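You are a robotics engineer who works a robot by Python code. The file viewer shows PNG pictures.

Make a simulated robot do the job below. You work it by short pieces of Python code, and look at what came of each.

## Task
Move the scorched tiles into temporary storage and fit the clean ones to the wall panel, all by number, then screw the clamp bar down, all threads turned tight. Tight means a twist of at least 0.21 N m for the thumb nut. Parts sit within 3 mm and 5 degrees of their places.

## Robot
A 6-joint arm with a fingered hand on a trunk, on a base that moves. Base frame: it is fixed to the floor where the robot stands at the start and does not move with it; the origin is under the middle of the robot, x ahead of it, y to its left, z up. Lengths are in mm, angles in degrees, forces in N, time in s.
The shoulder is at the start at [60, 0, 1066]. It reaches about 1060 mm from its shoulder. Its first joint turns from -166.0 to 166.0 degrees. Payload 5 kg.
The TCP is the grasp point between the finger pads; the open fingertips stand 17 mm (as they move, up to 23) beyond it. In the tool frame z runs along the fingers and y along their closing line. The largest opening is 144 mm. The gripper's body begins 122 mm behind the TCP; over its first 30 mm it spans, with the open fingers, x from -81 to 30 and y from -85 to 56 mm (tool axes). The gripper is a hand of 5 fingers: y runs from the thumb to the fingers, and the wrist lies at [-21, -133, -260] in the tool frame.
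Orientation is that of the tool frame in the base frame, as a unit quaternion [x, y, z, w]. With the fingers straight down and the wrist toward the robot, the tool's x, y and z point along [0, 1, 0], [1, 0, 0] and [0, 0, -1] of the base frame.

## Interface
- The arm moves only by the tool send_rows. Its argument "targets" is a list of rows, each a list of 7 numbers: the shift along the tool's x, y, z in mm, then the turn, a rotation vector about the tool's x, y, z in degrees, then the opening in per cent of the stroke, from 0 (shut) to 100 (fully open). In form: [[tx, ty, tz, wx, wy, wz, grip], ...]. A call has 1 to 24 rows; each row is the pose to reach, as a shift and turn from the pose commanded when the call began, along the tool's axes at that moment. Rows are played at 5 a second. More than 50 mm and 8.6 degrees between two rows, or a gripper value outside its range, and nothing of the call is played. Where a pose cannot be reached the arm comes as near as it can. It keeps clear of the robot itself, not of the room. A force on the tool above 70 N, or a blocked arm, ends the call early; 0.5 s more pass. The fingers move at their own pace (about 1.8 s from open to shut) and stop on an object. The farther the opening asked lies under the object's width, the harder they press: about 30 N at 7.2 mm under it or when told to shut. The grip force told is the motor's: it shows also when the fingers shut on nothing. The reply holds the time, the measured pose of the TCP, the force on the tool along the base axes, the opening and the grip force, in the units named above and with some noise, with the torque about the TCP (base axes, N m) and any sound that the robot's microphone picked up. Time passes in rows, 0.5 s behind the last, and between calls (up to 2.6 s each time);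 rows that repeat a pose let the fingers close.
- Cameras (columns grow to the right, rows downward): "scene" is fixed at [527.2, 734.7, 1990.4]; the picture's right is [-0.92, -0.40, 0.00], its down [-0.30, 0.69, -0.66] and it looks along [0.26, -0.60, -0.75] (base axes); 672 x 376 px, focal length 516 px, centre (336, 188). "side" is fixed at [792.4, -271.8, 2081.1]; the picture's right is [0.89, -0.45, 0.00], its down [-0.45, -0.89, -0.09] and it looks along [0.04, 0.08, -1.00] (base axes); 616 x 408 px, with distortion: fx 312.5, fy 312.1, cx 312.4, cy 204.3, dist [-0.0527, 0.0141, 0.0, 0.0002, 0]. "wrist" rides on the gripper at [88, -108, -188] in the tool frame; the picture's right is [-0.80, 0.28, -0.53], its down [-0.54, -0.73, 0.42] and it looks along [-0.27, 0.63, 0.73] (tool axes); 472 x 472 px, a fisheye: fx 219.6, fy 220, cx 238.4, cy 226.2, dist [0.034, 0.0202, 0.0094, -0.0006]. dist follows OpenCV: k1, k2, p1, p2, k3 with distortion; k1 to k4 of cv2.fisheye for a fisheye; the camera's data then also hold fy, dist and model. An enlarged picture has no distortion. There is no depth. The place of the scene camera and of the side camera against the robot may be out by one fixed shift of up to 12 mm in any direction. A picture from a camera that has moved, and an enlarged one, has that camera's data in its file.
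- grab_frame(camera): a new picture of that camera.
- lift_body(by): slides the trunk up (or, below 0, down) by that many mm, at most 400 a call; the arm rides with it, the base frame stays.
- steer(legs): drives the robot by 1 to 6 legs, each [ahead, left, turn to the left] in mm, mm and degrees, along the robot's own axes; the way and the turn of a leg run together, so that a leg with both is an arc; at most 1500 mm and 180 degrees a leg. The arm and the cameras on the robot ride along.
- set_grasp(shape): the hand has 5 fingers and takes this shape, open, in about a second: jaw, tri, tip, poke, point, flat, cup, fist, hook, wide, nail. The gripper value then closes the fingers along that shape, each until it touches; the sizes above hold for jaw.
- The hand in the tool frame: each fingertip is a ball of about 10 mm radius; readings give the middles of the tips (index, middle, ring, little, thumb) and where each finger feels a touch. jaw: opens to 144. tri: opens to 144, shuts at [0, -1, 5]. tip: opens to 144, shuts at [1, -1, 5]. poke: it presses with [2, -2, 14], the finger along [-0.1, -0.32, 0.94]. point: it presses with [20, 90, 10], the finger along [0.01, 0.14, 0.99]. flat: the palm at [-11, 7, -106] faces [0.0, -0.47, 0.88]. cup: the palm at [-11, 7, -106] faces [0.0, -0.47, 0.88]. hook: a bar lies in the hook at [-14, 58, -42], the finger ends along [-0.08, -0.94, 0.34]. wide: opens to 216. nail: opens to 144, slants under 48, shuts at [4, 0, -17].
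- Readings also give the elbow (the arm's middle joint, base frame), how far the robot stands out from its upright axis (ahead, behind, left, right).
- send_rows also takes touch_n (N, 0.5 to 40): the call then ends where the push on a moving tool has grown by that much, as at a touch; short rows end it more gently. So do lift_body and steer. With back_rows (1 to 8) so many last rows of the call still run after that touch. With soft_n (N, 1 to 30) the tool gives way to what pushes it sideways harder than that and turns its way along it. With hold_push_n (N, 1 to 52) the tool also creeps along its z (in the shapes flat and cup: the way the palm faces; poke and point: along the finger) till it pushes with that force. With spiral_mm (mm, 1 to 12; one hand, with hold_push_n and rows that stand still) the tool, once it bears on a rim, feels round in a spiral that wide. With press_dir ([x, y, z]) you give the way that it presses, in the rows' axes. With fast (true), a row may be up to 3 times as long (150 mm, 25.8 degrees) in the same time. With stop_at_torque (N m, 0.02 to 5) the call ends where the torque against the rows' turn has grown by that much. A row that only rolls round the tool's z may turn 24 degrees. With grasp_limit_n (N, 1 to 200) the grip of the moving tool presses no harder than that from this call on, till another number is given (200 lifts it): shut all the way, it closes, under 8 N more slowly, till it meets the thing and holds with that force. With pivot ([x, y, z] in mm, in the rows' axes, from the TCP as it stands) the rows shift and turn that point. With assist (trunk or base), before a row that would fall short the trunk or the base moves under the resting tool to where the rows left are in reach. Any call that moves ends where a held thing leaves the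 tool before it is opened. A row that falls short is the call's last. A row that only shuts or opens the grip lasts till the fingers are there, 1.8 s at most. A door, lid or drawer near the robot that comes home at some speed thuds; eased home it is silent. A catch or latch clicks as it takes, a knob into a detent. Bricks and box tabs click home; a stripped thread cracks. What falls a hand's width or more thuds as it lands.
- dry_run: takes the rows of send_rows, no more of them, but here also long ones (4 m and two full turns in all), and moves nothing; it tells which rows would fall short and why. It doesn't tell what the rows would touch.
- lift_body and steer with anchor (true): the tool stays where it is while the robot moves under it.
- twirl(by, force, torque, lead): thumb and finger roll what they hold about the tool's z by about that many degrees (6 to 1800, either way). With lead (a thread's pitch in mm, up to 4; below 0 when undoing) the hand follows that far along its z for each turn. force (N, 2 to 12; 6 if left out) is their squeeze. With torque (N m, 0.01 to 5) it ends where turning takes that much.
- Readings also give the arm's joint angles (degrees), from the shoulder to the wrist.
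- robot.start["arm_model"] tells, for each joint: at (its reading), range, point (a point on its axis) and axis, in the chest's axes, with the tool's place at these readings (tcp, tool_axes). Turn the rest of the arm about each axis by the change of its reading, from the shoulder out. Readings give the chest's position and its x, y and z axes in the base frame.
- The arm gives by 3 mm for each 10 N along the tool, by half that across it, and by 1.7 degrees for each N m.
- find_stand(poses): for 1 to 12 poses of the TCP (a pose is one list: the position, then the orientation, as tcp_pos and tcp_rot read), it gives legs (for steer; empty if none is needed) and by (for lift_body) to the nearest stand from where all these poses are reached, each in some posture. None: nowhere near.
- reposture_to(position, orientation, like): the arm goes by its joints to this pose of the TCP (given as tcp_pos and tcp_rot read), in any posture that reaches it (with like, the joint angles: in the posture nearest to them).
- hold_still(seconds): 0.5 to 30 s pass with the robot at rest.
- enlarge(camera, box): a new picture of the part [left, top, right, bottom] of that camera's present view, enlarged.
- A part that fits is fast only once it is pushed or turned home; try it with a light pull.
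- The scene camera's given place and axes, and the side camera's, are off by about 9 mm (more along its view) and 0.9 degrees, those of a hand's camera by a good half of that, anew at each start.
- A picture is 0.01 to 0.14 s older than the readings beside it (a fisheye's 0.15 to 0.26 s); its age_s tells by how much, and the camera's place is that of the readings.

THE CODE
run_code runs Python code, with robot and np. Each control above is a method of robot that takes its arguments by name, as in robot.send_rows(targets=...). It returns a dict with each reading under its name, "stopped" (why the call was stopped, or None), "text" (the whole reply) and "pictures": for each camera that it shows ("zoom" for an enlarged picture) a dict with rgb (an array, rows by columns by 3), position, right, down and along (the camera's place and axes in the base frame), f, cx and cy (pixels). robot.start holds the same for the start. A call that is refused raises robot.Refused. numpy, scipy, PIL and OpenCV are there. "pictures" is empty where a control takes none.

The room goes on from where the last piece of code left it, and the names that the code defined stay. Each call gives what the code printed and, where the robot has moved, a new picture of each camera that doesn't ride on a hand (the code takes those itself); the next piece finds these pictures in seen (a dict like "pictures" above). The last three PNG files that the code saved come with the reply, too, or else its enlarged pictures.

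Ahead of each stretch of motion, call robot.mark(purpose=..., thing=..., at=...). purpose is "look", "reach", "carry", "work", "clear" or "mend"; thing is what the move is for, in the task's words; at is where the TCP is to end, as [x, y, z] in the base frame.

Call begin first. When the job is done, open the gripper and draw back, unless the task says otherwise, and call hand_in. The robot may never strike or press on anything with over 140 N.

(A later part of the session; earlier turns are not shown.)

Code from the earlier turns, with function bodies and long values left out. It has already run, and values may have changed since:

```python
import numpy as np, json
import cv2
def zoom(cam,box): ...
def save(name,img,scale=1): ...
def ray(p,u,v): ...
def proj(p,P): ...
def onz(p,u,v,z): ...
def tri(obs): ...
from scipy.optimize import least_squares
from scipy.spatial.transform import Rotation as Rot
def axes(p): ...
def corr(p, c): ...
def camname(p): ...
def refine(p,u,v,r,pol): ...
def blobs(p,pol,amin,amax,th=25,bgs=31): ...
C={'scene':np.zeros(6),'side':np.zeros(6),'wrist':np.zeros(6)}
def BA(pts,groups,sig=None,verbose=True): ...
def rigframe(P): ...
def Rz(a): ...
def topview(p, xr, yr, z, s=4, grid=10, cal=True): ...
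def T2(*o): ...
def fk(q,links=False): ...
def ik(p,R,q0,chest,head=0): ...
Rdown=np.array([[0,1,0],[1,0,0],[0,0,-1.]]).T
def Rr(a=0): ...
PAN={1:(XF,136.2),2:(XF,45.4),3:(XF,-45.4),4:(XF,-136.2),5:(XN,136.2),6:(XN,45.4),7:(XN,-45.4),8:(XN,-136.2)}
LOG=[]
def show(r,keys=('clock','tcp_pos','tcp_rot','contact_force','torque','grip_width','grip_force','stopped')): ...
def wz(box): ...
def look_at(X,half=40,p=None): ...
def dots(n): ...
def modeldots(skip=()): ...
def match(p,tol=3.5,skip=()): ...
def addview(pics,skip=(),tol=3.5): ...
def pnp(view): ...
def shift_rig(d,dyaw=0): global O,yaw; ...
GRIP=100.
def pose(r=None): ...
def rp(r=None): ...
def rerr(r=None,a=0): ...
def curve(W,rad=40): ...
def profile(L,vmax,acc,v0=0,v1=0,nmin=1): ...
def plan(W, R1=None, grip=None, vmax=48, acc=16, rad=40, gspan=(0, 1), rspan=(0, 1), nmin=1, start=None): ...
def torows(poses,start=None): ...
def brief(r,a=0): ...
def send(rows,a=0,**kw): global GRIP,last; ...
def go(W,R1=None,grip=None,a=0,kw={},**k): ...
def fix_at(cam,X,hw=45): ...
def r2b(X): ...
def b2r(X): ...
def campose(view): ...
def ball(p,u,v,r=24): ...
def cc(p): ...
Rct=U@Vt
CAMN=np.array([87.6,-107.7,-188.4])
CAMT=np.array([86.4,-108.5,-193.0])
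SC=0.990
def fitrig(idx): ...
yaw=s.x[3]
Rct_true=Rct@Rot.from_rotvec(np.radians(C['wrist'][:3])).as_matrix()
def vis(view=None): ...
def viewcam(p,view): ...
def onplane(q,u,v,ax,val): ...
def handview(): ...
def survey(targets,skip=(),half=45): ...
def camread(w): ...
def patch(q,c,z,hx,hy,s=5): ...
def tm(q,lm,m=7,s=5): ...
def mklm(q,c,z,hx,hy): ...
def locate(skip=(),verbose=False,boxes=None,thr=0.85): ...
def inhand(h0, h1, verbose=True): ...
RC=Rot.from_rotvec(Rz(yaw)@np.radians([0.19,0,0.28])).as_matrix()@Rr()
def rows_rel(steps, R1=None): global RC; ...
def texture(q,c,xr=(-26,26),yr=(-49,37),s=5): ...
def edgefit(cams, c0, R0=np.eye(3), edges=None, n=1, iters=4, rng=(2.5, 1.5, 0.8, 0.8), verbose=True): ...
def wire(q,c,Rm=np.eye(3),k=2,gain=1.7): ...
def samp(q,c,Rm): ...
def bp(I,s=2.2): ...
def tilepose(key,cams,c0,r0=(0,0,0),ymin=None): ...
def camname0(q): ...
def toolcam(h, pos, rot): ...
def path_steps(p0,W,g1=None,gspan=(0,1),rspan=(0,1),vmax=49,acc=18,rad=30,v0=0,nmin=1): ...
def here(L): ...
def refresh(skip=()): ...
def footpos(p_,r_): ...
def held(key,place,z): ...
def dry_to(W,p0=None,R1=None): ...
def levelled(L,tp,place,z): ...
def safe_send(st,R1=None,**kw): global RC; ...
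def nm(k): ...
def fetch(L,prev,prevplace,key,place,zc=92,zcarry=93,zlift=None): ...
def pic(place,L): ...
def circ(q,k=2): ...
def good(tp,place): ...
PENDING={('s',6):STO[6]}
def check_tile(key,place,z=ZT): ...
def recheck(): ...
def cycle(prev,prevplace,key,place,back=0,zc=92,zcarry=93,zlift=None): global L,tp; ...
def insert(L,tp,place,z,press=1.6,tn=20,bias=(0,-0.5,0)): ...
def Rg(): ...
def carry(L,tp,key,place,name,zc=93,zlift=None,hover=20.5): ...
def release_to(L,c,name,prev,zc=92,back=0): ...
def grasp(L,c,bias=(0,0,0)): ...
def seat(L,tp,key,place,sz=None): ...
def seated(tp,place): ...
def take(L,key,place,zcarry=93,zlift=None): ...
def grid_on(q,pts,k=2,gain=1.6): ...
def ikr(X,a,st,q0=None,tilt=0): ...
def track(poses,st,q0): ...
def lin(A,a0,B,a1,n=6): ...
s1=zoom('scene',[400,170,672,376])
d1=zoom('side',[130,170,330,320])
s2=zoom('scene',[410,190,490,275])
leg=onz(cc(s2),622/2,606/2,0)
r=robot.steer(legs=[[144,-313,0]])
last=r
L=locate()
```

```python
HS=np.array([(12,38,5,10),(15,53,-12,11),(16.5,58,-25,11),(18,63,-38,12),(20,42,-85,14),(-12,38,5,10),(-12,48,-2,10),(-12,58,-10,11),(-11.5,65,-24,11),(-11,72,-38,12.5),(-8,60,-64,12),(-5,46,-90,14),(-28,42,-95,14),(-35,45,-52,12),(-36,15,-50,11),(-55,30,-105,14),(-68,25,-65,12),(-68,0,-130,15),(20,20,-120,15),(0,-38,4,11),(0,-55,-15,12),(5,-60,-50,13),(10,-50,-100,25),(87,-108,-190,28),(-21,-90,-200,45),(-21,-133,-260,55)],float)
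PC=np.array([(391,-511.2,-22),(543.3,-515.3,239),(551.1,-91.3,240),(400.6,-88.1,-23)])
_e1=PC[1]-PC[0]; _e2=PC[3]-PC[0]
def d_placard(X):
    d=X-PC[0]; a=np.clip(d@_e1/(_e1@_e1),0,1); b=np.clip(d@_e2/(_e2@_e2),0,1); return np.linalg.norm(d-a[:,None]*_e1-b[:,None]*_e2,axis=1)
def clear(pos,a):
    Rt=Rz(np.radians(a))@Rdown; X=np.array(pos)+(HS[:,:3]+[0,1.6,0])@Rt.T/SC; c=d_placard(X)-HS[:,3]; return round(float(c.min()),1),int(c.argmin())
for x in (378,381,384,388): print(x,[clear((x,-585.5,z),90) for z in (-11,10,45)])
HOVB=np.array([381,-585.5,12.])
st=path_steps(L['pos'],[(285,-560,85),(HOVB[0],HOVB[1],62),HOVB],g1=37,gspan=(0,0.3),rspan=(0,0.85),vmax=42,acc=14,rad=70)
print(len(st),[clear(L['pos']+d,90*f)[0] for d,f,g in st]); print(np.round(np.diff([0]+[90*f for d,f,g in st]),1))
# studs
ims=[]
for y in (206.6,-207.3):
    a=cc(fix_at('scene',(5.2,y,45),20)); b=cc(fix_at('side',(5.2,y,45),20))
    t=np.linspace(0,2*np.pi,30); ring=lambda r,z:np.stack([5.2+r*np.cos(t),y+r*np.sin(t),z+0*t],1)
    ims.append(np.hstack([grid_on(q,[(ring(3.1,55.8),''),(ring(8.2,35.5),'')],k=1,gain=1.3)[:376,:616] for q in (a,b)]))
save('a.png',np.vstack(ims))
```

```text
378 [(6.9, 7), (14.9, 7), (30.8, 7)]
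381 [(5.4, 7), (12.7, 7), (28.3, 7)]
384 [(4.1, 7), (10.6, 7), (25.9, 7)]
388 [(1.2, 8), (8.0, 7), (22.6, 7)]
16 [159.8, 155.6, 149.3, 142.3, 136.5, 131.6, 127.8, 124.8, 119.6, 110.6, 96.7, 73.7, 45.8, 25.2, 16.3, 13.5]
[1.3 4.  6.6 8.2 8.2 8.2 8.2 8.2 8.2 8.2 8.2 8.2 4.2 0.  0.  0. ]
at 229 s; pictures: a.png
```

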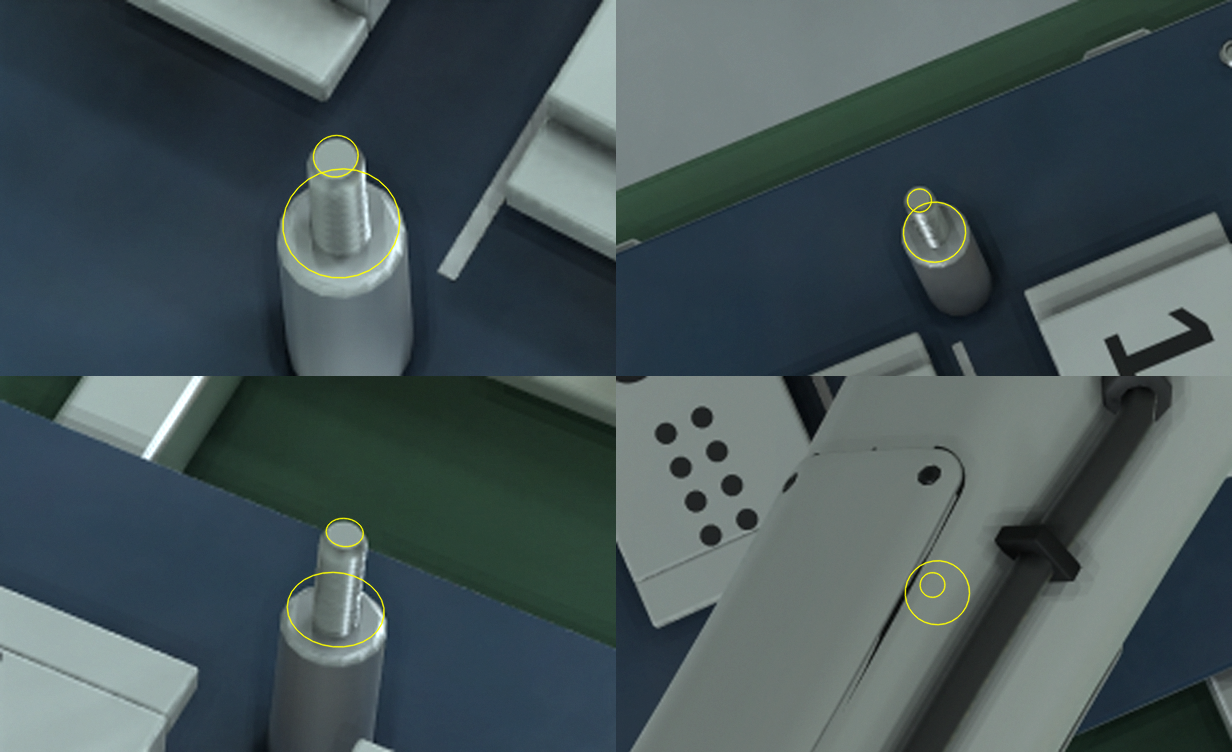

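```python
HOVB=np.array([381,-585.5,16.])
st=path_steps(L['pos'],[(285,-560,85),(HOVB[0],HOVB[1],66),HOVB],g1=37,gspan=(0,0.3),rspan=(0,0.85),vmax=42,acc=14,rad=70)
st=[(d,f,42.0 if i<1 else 37.0) for i,(d,f,g) in enumerate(st)]
r=safe_send(st,Rr(90),a=90); print(r['joint angles'],r['fingertips'])
w=robot.grab_frame(camera='wrist')['pictures']['wrist']; hz=wz([130,170,290,330])
def camread(w,a=0):
    R=axes(w)@Rct.T; return b2r(np.array(w['position'])-R@CAMN), Rz(yaw).T@np.degrees(Rot.from_matrix(R@Rr(a).T).as_rotvec())
print(camread(w,90))
sz=fix_at('scene',(383,-560,20),50); dz=fix_at('side',(390,-570,20),50)
save('a.png',np.clip(np.hstack([w['rgb'],hz['rgb']])*1.5,0,255).astype(np.uint8),1.7); save('b.png',np.clip(sz['rgb']*1.5,0,255).astype(np.uint8),1.8); save('c.png',np.clip(dz['rgb']*1.5,0,255).astype(np.uint8),1.8)
```

```text
t=233.9 rig=[ 381.3 -586.5   13.7] rot=[ 0.11  0.   -0.1 ] F=[0.2, -0.6, -0.9] T=[-0.01, 0.0, 0.02] w=53.9 gf=0.0 stop=None
   > joints allow a turn about the tool's z of: [90.0, -10.0]
[21.4, 53.0, 0.0, 47.0, -2.0, 113.0, -147.6] [[12.3, 35.6, 5.3], [-12.4, 37.2, 6.0], [-34.9, -10.0, -79.3], [-51.8, -11.9, -88.1], [-0.1, -38.7, 4.4]]
(array([ 381.54385263, -584.91354584,   14.87457621]), array([ 0.10276921, -0.13343069,  0.09909158]))
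at 234 s; pictures: scene, side, a.png, b.png, c.png
```

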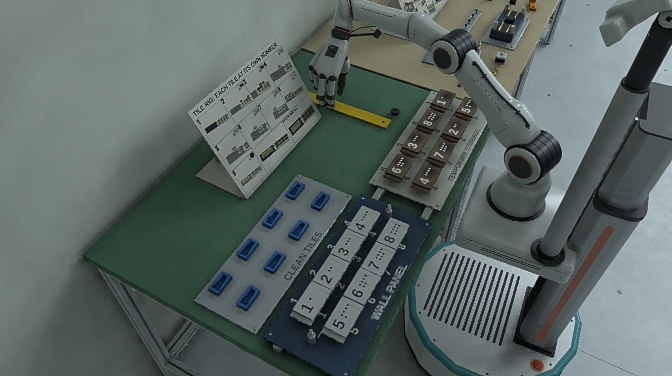

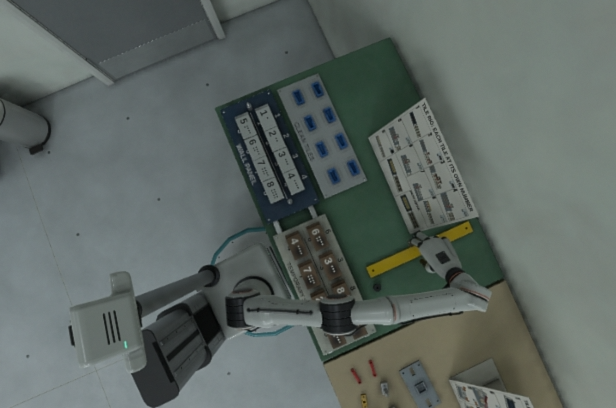

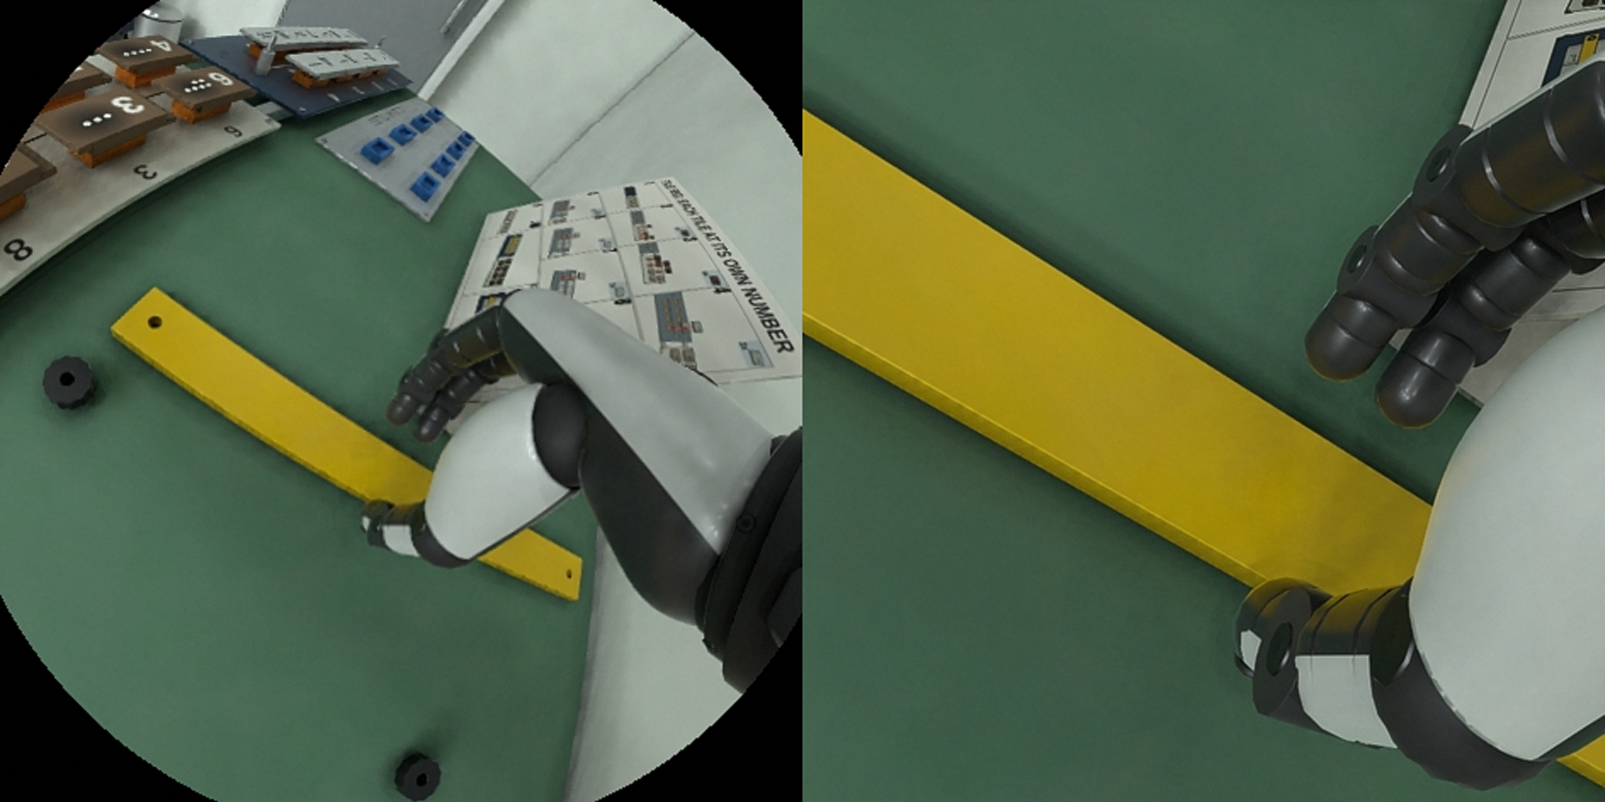

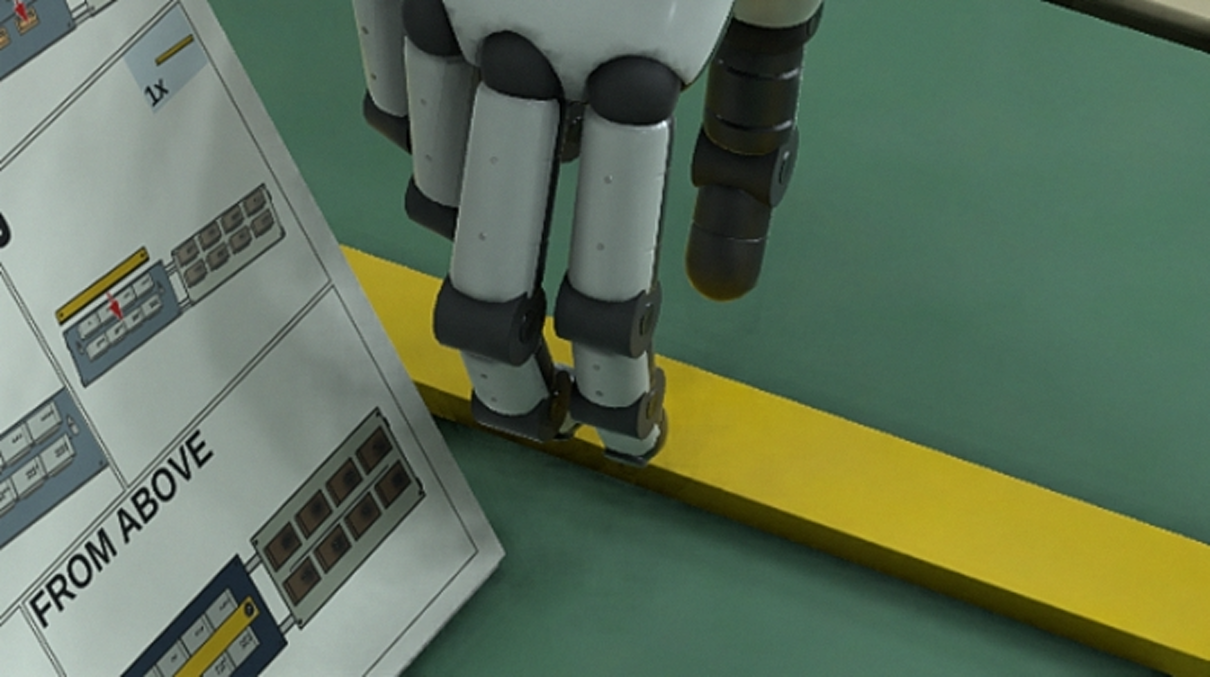

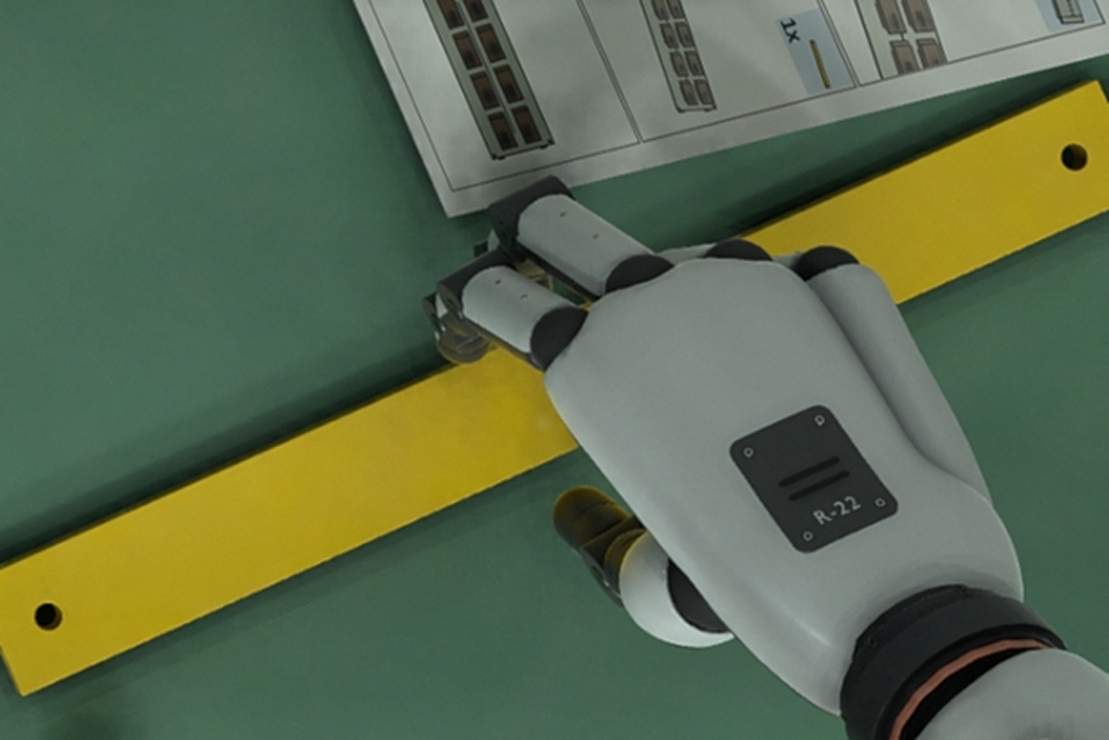

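```python
X,e=tri([(cc(sz),437/1.8,322/1.8),(cc(dz),556/1.8,180/1.8)]); Xr=b2r(X); print('PIP corner',Xr.round(1),np.round(e,1),'gap at final height',d_placard((Xr-[0,0,27])[None]).round(1))
def hole_uv(q,X,rad=5.0):
    # centre of a dark hole's rim on a yellow or dark face, near the rig point X
    e=proj(q,r2b([np.array(X)+[rad,0,0],np.array(X)+[0,rad,0]]))-proj(q,r2b(X)); rp_=np.linalg.svd(e)[1][0]
    u,v=proj(q,r2b(X))[0]; g=cv2.cvtColor(q['rgb'],cv2.COLOR_RGB2GRAY).astype(np.float32); R=int(rp_*2.6)
    x0,y0=max(int(u)-R,0),max(int(v)-R,0); wdw=cv2.GaussianBlur(g[y0:int(v)+R+1,x0:int(u)+R+1],(0,0),0.7)
    bg=np.percentile(wdw,65); m=(wdw<bg*0.8).astype(np.uint8)
    n,lab,stt,ce=cv2.connectedComponentsWithStats(m); area=np.pi*np.prod(np.linalg.svd(e)[1])
    best=min(range(1,n),key=lambda i:abs(np.log(stt[i,4]/area))*rp_*2+np.hypot(ce[i,0]+x0-u,ce[i,1]+y0-v)*0.5)
    cnt=max(cv2.findContours((lab==best).astype(np.uint8),cv2.RETR_EXTERNAL,cv2.CHAIN_APPROX_NONE)[0],key=len)
    mm=np.zeros_like(m); cv2.fillConvexPoly(mm,cv2.convexHull(cnt),1); yy,xx=np.nonzero(mm)
    return np.array([xx.mean()+x0,yy.mean()+y0]),mm.sum()/area
HA=np.array([196.3,-582.6,-16.85]); HB=b2r(onz(cc(dz),*hole_uv(cc(dz),(610.3,-582.8,-16.85))[0],r2b(HA)[2])); print('hole B',HB.round(2),'hole A',b2r(onz(cc(dz),*hole_uv(cc(dz),HA)[0],r2b(HA)[2])).round(2))
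NUT={'A':np.array([182.8,-649.5,-11.2]),'B':np.array([485.6,-773.6,-11.2])}
obs=[];ims=[]
for X,rad in ((HA,5),(HB,5),(NUT['A'],4.4),(NUT['B'],4.4)):
    p=look_at(X,22,w); uv,ar=hole_uv(cc(p),X,rad); obs.append((p,X,uv)); print(uv.round(1),round(ar,2),(uv-proj(cc(p),r2b(X))[0]).round(1),p['f'])
    im=np.clip(p['rgb']*2.0,0,255).astype(np.uint8); cv2.drawMarker(im,tuple(np.round(uv).astype(int)),(255,0,0),0,12); ims.append(im)
def solve_hand(obs,w):
    def res(c): return np.concatenate([(proj(corr(p,c),r2b(X))[0]-uv)/1.0 for p,X,uv in obs]+[(c[:3]-C['wrist'][:3])/0.12,(c[3:]-C['wrist'][3:])/3])
    s=least_squares(res,C['wrist'],loss='soft_l1'); q=corr(w,s.x); Rt=Rz(yaw).T@axes(q)@Rct_true.T
    return dict(pos=b2r(q['position'])-Rt@CAMT/SC,Rt=Rt,c=s.x,res=s.fun[:-6].round(1),w=w)
L=solve_hand(obs,w); print(L['pos'].round(2),np.degrees(Rot.from_matrix(L['Rt']@(Rz(np.pi/2)@Rdown).T).as_rotvec()).round(2),L['res'])
save('a.png',np.hstack(ims))
```

```text
PIP corner [ 406.4 -503.8   59.5] [0.4 0.4] gap at final height [14.3]
hole B [ 610.15 -582.7   -16.85] hole A [ 196.19 -582.88  -16.85]
[265.  245.1] 1.0 [ 1.9 -4.2] 1449.7
[213.7 210.8] 0.98 [ -5.5 -10.2] 1536.7
[270.1 230.5] 1.19 [ 5.6 -8.4] 1100.5
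[238.5 318. ] 1.9 [ 6.  -5.3] 913.7
[ 382.03 -586.52   15.44] [ 0.77 -0.15  0.05] [ 0.7 -0.3  0.9  1.9 -1.3  0.4 -0.3 -1.7]
at 234 s; pictures: a.png
```

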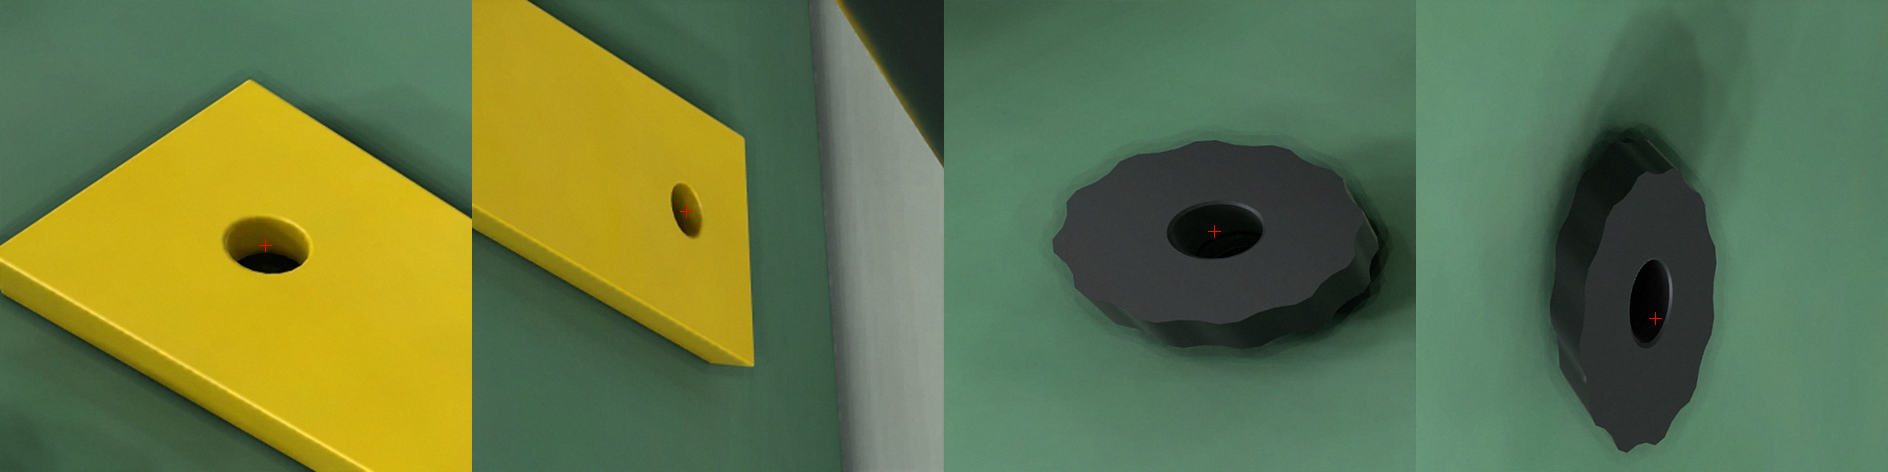

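```python
obs[3]=(obs[3][0],obs[3][1],np.array([235.,303.])); obs[0]=(obs[0][0],obs[0][1],np.array([267.5,244.5])); obs[2]=(obs[2][0],obs[2][1],np.array([271.,229.5]))
L=solve_hand(obs,w); print(L['pos'].round(2),np.degrees(Rot.from_matrix(L['Rt']@(Rz(np.pi/2)@Rdown).T).as_rotvec()).round(2),L['res'])
goal=np.array([387,-584.6,-11.5]); print(clear(goal,90))
```

```text
[ 381.86 -586.63   15.34] [ 0.19 -0.25 -0.01] [-0.  -1.7  0.1 -1.6  0.7  2.2 -1.   1. ]
(1.3, 8)
at 234 s; pictures: none, as the robot has not moved
```

```python
goal=np.array([383,-584.8,-13.5]); d=goal-L['pos']
zs=np.linspace(0,1,8)[1:]
r=send(rows_rel([(d*[min(1,3*f),min(1,3*f),f],1,GRIP) for f in zs]),a=90,touch_n=3.5); print(r['fingertips'])
sz=fix_at('scene',(383,-560,0),40); save('b.png',np.clip(sz['rgb']*1.5,0,255).astype(np.uint8),1.8)
hz=handview(); save('a.png',np.clip(hz['rgb']*1.5,0,255).astype(np.uint8),1.7)
```

```text
t=235.9 rig=[ 382.9 -582.7   -8.4] rot=[0.   0.   0.01] F=[-0.1, 0.4, 1.2] T=[-0.01, 0.0, -0.02] w=54.0 gf=0.1 stop=stopped in row 7: the force on the tool changed by as much as was asked; the commanded pose now lies on the row's line, as far along as the tool got
   > touch: [-, -, -, -, [5.2, -43.1, 17.9]]
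   > joints allow a turn about the tool's z of: [80.0, -10.0]
   > stopped in row 7: the force on the tool changed by as much as was asked; the commanded pose now lies on the row's line, as far along as the tool got
[[12.3, 35.6, 5.3], [-12.4, 37.2, 6.0], [-34.9, -10.0, -79.3], [-51.8, -11.9, -88.1], [-0.1, -38.7, 4.4]]
at 236 s; pictures: scene, side, b.png, a.png
```

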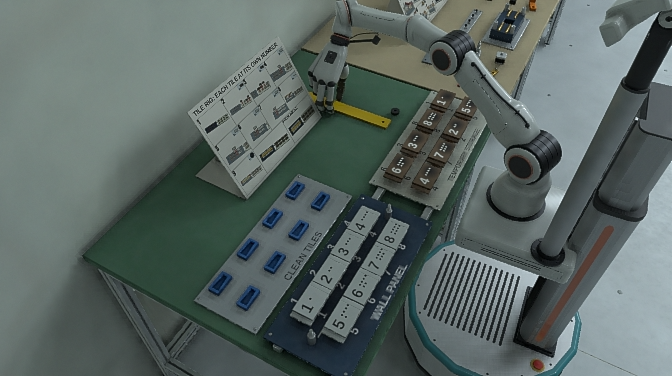

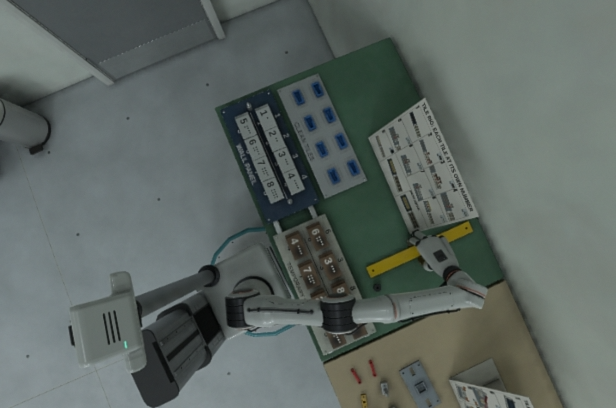

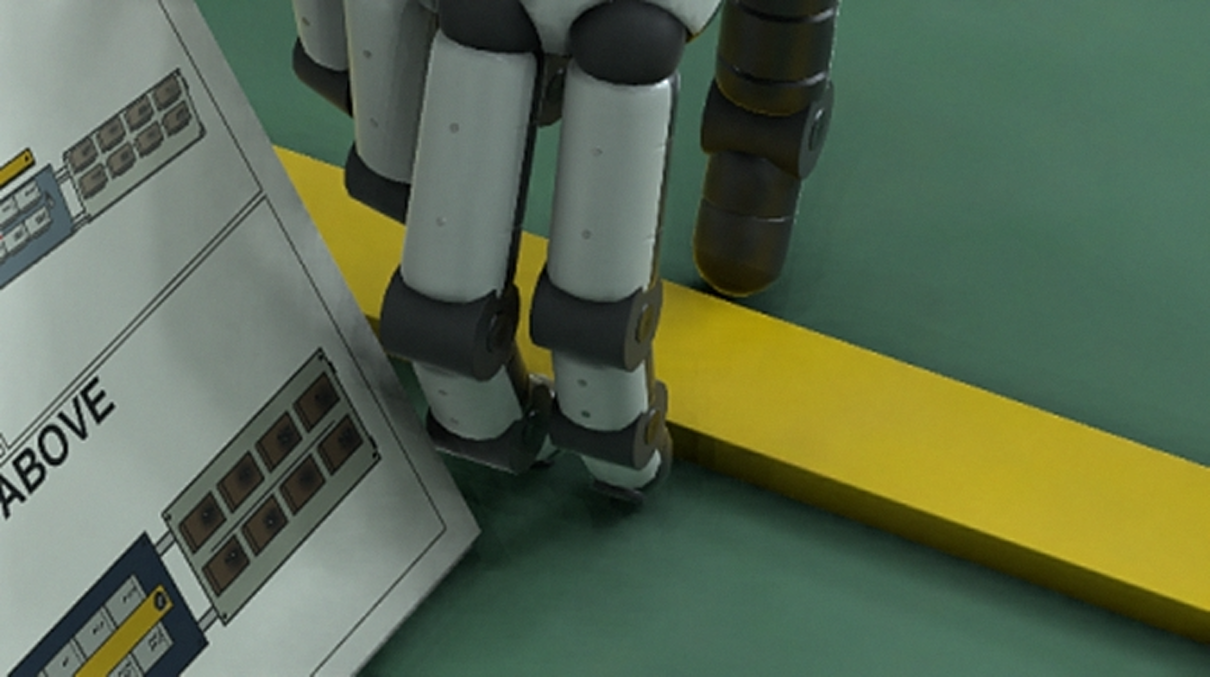

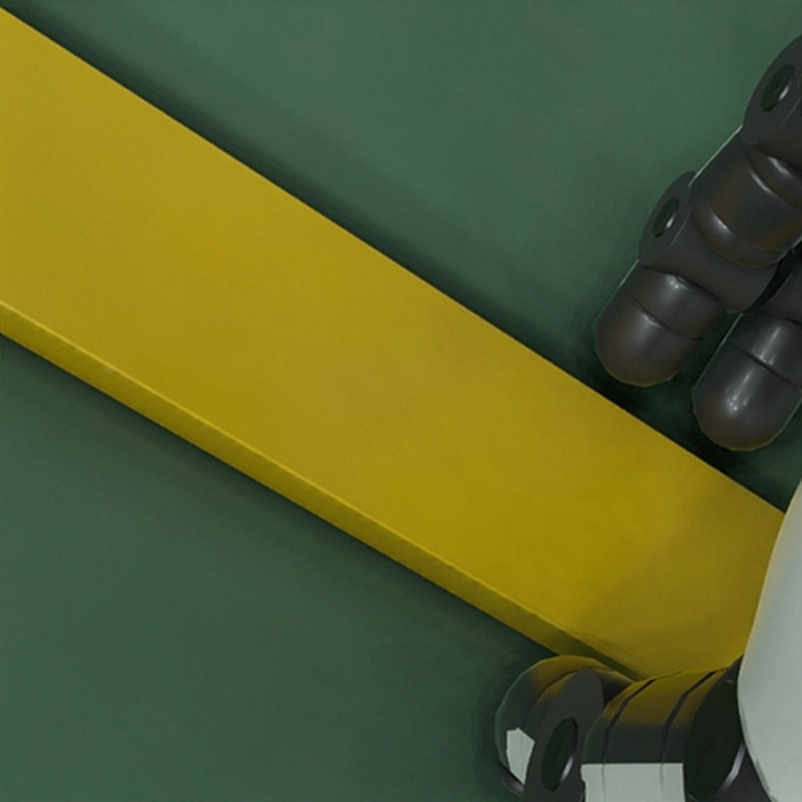

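```python
r=send([[0,0,0,0,0,0,37],[0,0,0,0,0,0,37],[0,0,0,0,0,0,0],[0,0,0,0,0,0,0]],a=90,hold_push_n=5,grasp_limit_n=28); print(r['fingertips'])
sz=fix_at('scene',(383,-560,0),40); save('b.png',np.clip(sz['rgb']*1.5,0,255).astype(np.uint8),1.8)
hz=handview(); save('a.png',np.clip(hz['rgb']*1.5,0,255).astype(np.uint8),1.7)
```

```text
t=238.2 rig=[ 381.7 -582.4   -7.2] rot=[-0.11 -0.23  0.01] F=[-0.6, -1.1, 4.1] T=[-0.13, 0.03, 0.01] w=38.3 gf=27.8 stop=None
   > mean force: [-0.34, -0.93, 4.77]
   > touch: [[11.5, 22.1, 7.0], [-13.2, 22.0, 7.1], -, -, [-0.2, -21.8, 6.8]]
   > joints allow a turn about the tool's z of: [80.0, -10.0]
[[11.6, 29.2, 4.7], [-12.9, 28.7, 4.5], [-35.4, -9.0, -89.6], [-52.5, -9.1, -98.8], [0.6, -28.6, 4.3]]
at 238 s; pictures: scene, side, b.png, a.png
```

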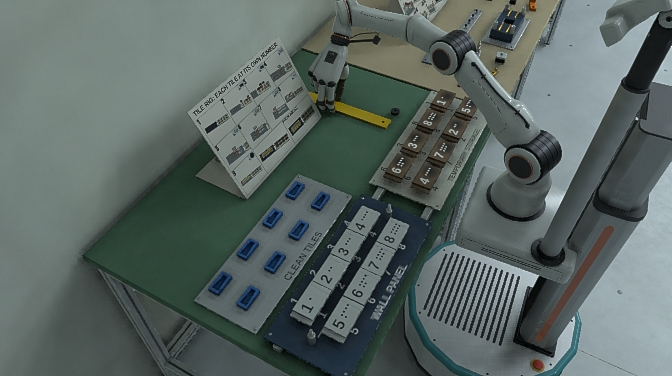

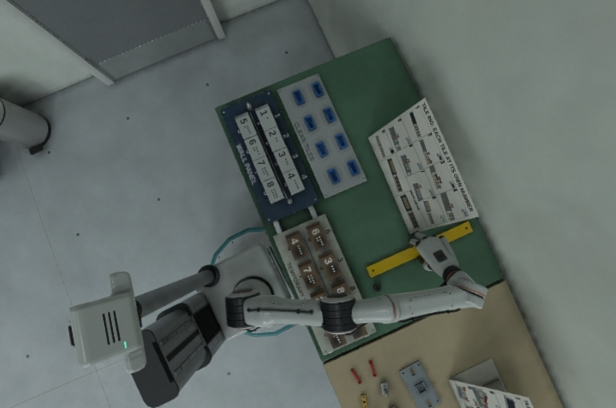

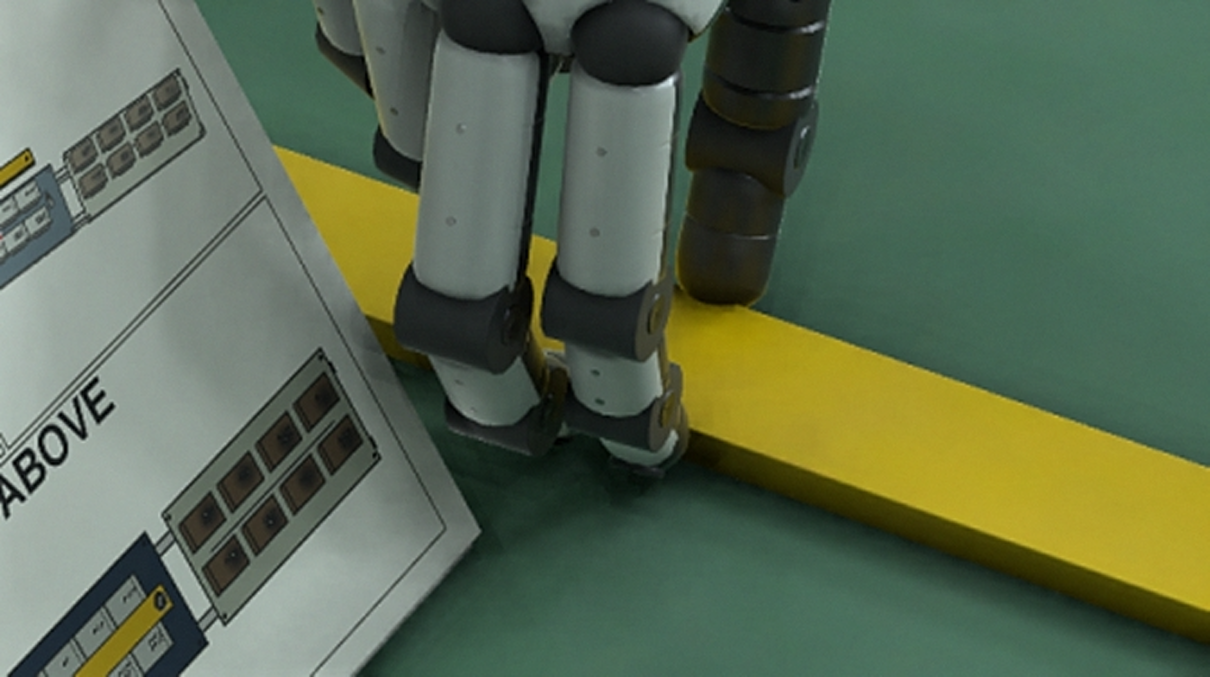

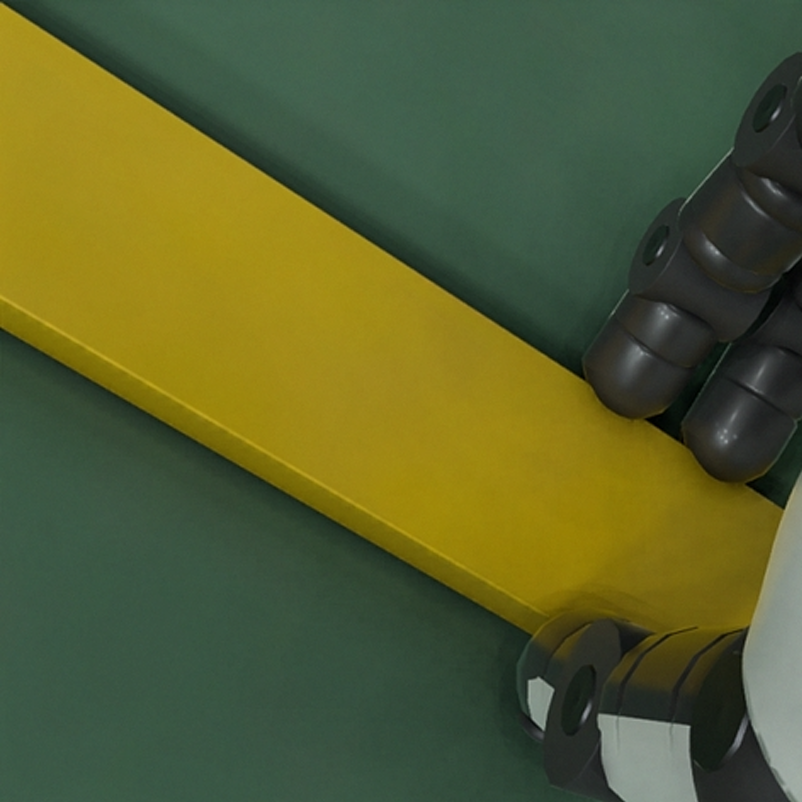

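```python
w=robot.grab_frame(camera='wrist')['pictures']['wrist']
BOXH=[]
for X in (HA,HB):
    u,v=proj(cc(w),r2b(X))[0]; BOXH.append([int(u-24),int(v-24),int(u+24),int(v+24)])
def holes_ref():
    out=[]
    for b in BOXH: out.append(wz(b))
    return out
def ydark(p,near=None):
    # the hole in a yellow face: dark blob wholly inside the yellow region
    rgb=cv2.GaussianBlur(p['rgb'].astype(np.float32),(0,0),0.8); Y=(rgb[...,0]+rgb[...,1])/2-rgb[...,2]
    top=np.percentile(Y[Y>0.5*Y.max()],60); m=(Y>0.83*top).astype(np.uint8)
    cs,hi=cv2.findContours(m,cv2.RETR_CCOMP,cv2.CHAIN_APPROX_NONE); cand=[]
    for c_,h_ in zip(cs,hi[0]):
        if h_[3]>=0 and len(c_)>20 and cv2.contourArea(c_)>60:
            el=cv2.fitEllipse(cv2.convexHull(c_)) if len(cv2.convexHull(c_))>=5 else None
            if el: cand.append((cv2.contourArea(c_),el))
    if not cand: return None
    el=max(cand)[1] if near is None else min(cand,key=lambda a:np.hypot(*(np.array(a[1][0])-near)))[1]
    return np.array(el[0]),np.array(el[1])
H0=holes_ref(); print([ydark(p) for p in H0],camread(w,90))
robot.mark(purpose='carry',thing='clamp bar',at=r2b((3.6,20,53)).round(0).tolist())
r=send([[0,0,-z,0,0,0,0] for z in (2,5,9,13,17,17,17)],a=90); print(r['fingertips'])
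w=robot.grab_frame(camera='wrist')['pictures']['wrist']; print(camread(w,90))
H1=holes_ref(); print([ydark(p) for p in H1])
save('a.png',np.clip(np.hstack([p['rgb'] for p in H0+H1])*1.5,0,255).astype(np.uint8))
sz=fix_at('scene',(320,-583,0),70); save('b.png',np.clip(sz['rgb']*1.5,0,255).astype(np.uint8),1.8)
```

```text
[(array([272.1315918 , 247.10325623]), array([55.72517014, 87.42469025])), (array([222.92974854, 210.42678833]), array([25.24117661, 56.37409592]))] (array([ 384.04669732, -582.21756581,   -6.08175255]), array([-0.07717872, -0.19289655,  0.10560668]))
t=239.9 rig=[ 383.6 -582.5    7.6] rot=[0.11 0.   0.01] F=[0.4, 0.4, -6.3] T=[0.02, -0.01, -0.01] w=30.8 gf=27.8 stop=None
   > mean force: [0.18, -0.06, -4.85]
   > touch: [[17.2, 21.6, 15.6], [-15.5, 22.3, 15.6], -, -, [-7.8, -20.5, 13.4]]
   > joints allow a turn about the tool's z of: [90.0, -10.0]
[[11.3, 22.2, 4.4], [-12.9, 26.0, 4.5], [-36.2, -6.3, -92.8], [-52.9, -8.6, -100.5], [-0.2, -18.3, 2.5]]
(array([ 383.65341197, -581.14296906,    8.55456861]), array([ 0.08108453, -0.0598608 ,  0.00861443]))
[(array([229.81735229, 279.98400879]), array([56.05239868, 89.57670593])), (array([166.08374023, 158.75944519]), array([23.61933136, 53.05894852]))]
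at 240 s; pictures: scene, side, a.png, b.png
```

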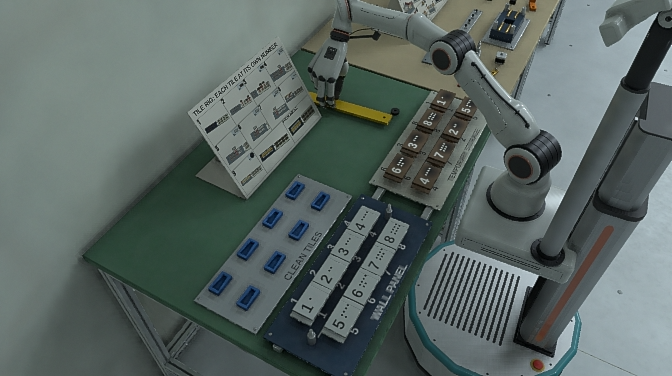

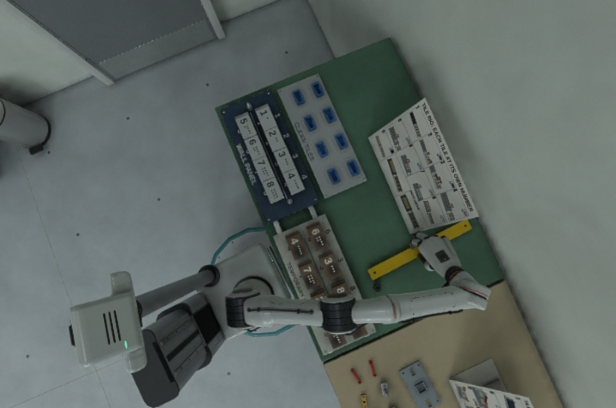

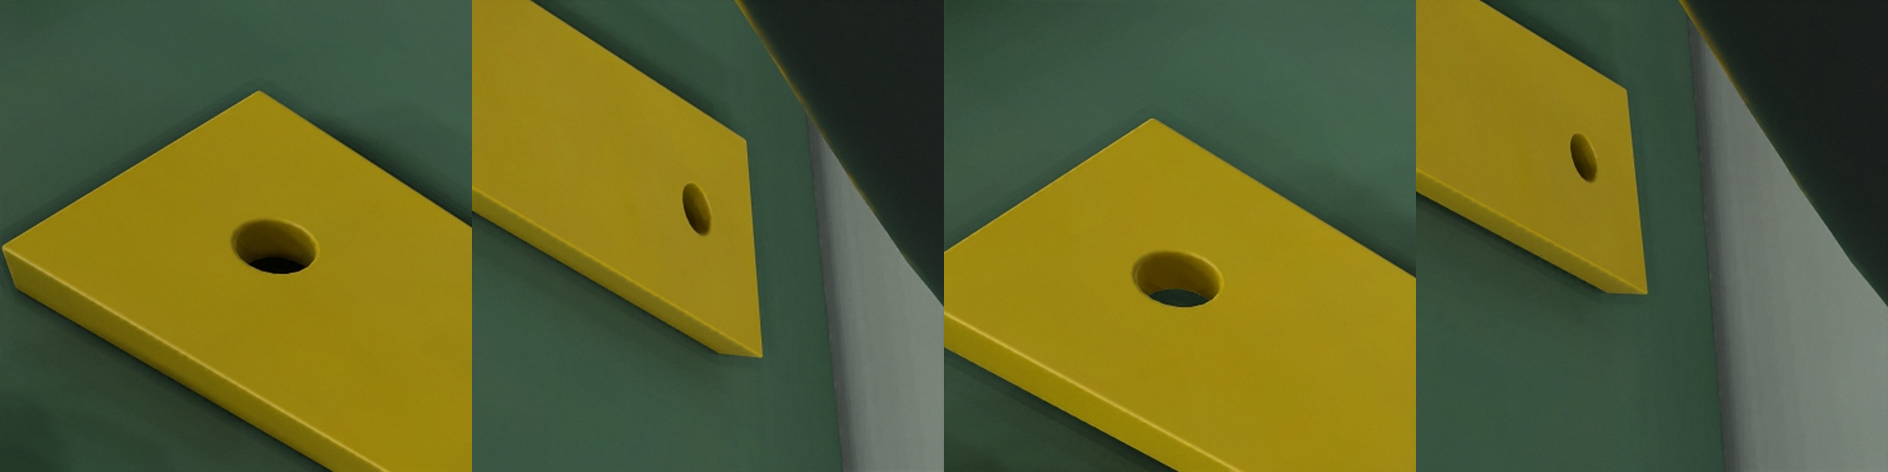

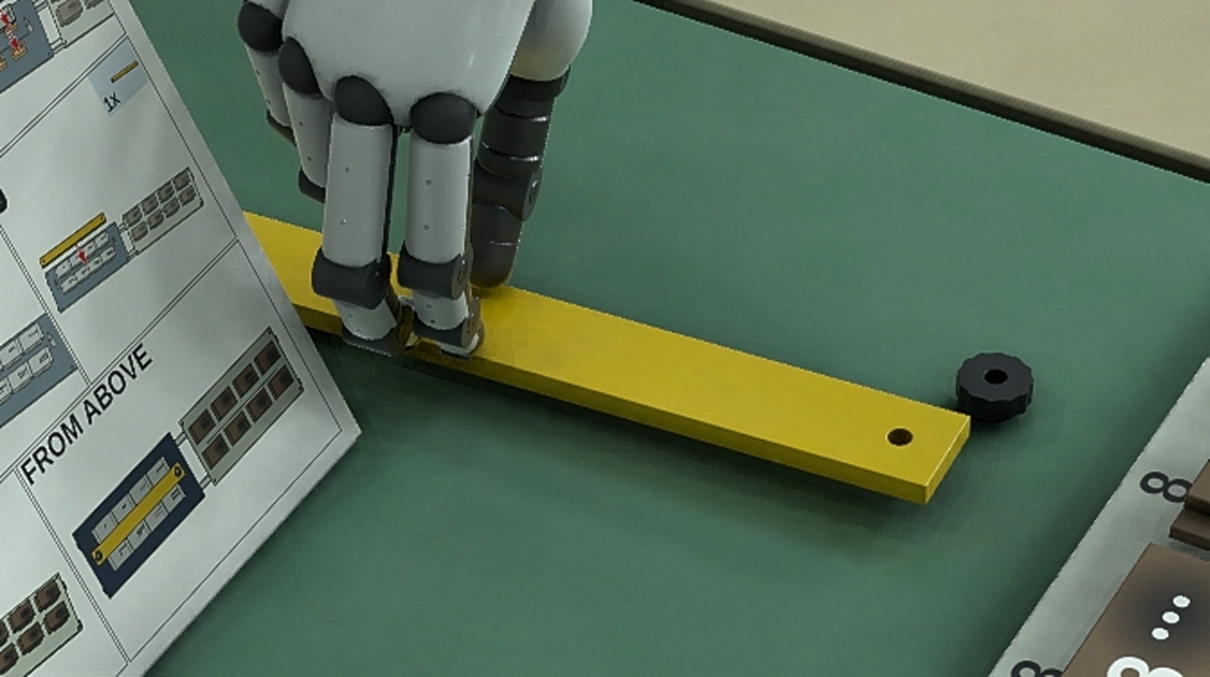

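```python
def hole_fix(cam,X,hw=14):
    p=fix_at(cam,X,hw); q=cc(p); h=ydark(p,proj(q,r2b(X))[0]); return (q,*h[0]) if h else None
a=hole_fix('scene',(197,-592,-3)); b=hole_fix('side',(197,-592,-3)); X,e=tri([a,b]); hA=b2r(X); print('A',hA.round(1),np.round(e,2))
c=hole_fix('side',(610,-573,-16)); 
def on_ray_at_dist(obs,P,dist):
    o,d=ray(*obs); o=b2r(o); d=d@Rz(yaw); bq=(o-P)@d; disc=bq*bq-((o-P)@(o-P)-dist**2); return [o+d*(-bq+s*np.sqrt(max(disc,0))) for s in (1,-1)]
hB=b2r(onz(*c,r2b((0,0,-16))[2])); print('B if on table',hB.round(1),np.linalg.norm(hB-hA).round(1))
qB=corr(H1[1],L['c']); X,e=tri([c,(qB,*ydark(H1[1])[0])]); print('B tri',b2r(X).round(1),np.round(e,2))
hz=handview(); save('a.png',np.clip(hz['rgb']*1.5,0,255).astype(np.uint8),1.7)
save('b.png',topview(fix_at('side',(130,-600,0),60),(50,240),(-700,-500),0,4))
```

```text
A [ 196.7 -589.8   -3.4] [0.01 0.01]
B if on table [ 610.3 -572.2  -16. ] 414.1
B tri [ 609.3 -571.9  -13.7] [0.16 0.16]
at 240 s; pictures: a.png, b.png
```

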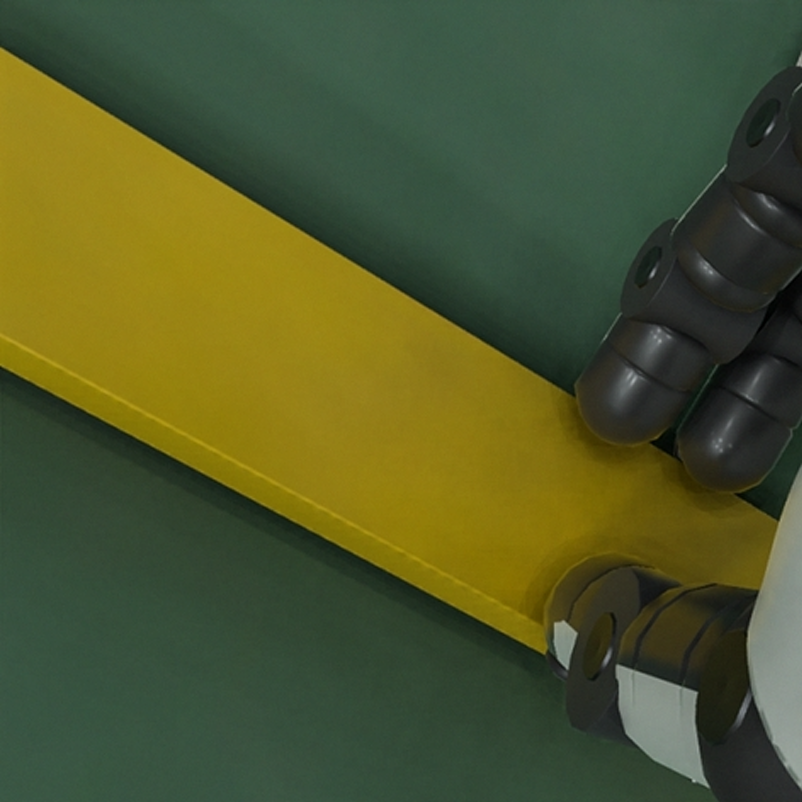

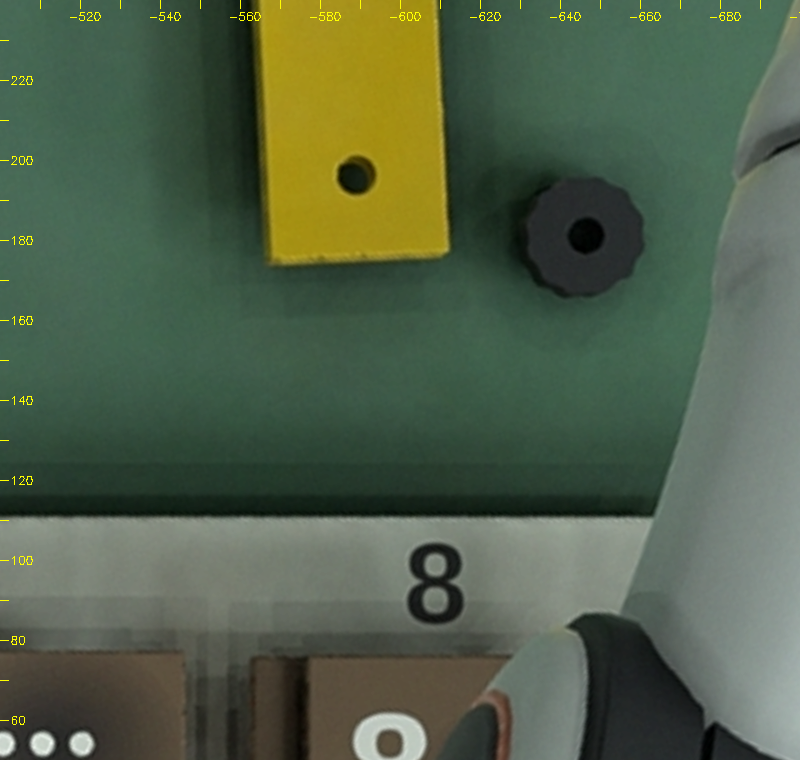

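```python
def Rrig(v): return Rz(yaw)@Rot.from_rotvec(np.radians(v)).as_matrix()@Rz(yaw).T
robot.mark(purpose='mend',thing='clamp bar',at=r2b((300,-582,15)).round(0).tolist())
st=[([-2,0,1.5],0.14,0),([-7,0,4],0.38,0),([-15,0,7],0.67,0),([-25,0,9.5],0.9,0),([-35,0,10.5],1,0),([-43,0,10.5],1,0),([-48,0,10.5],1,0)]
r=send(rows_rel(st,Rrig([0,2.4,0])@RC),a=90); print(r['fingertips'])
a=hole_fix('scene',(149,-590,14)); b=hole_fix('side',(149,-590,14)); X,e=tri([a,b]); hA=b2r(X); print('A',hA.round(1),np.round(e,2))
sz=fix_at('scene',(230,-583,0),70); save('b.png',np.clip(sz['rgb']*1.5,0,255).astype(np.uint8),1.8)
```

```text
t=241.7 rig=[ 334.  -581.7   17.8] rot=[ 0.05  2.18 -0.1 ] F=[0.4, 0.3, -4.6] T=[0.01, -0.01, -0.01] w=30.7 gf=28.5 stop=None
   > touch: [[16.7, 21.6, 15.3], [-15.4, 22.9, 16.0], -, -, [-7.9, -21.0, 14.3]]
   > joints allow a turn about the tool's z of: [90.0, -20.0]
[[11.3, 22.2, 4.4], [-12.9, 26.0, 4.5], [-36.2, -6.3, -92.8], [-52.9, -8.6, -100.5], [-0.2, -18.3, 2.5]]
A [ 148.3 -590.9   14.5] [0.03 0.03]
at 242 s; pictures: scene, side, b.png
```

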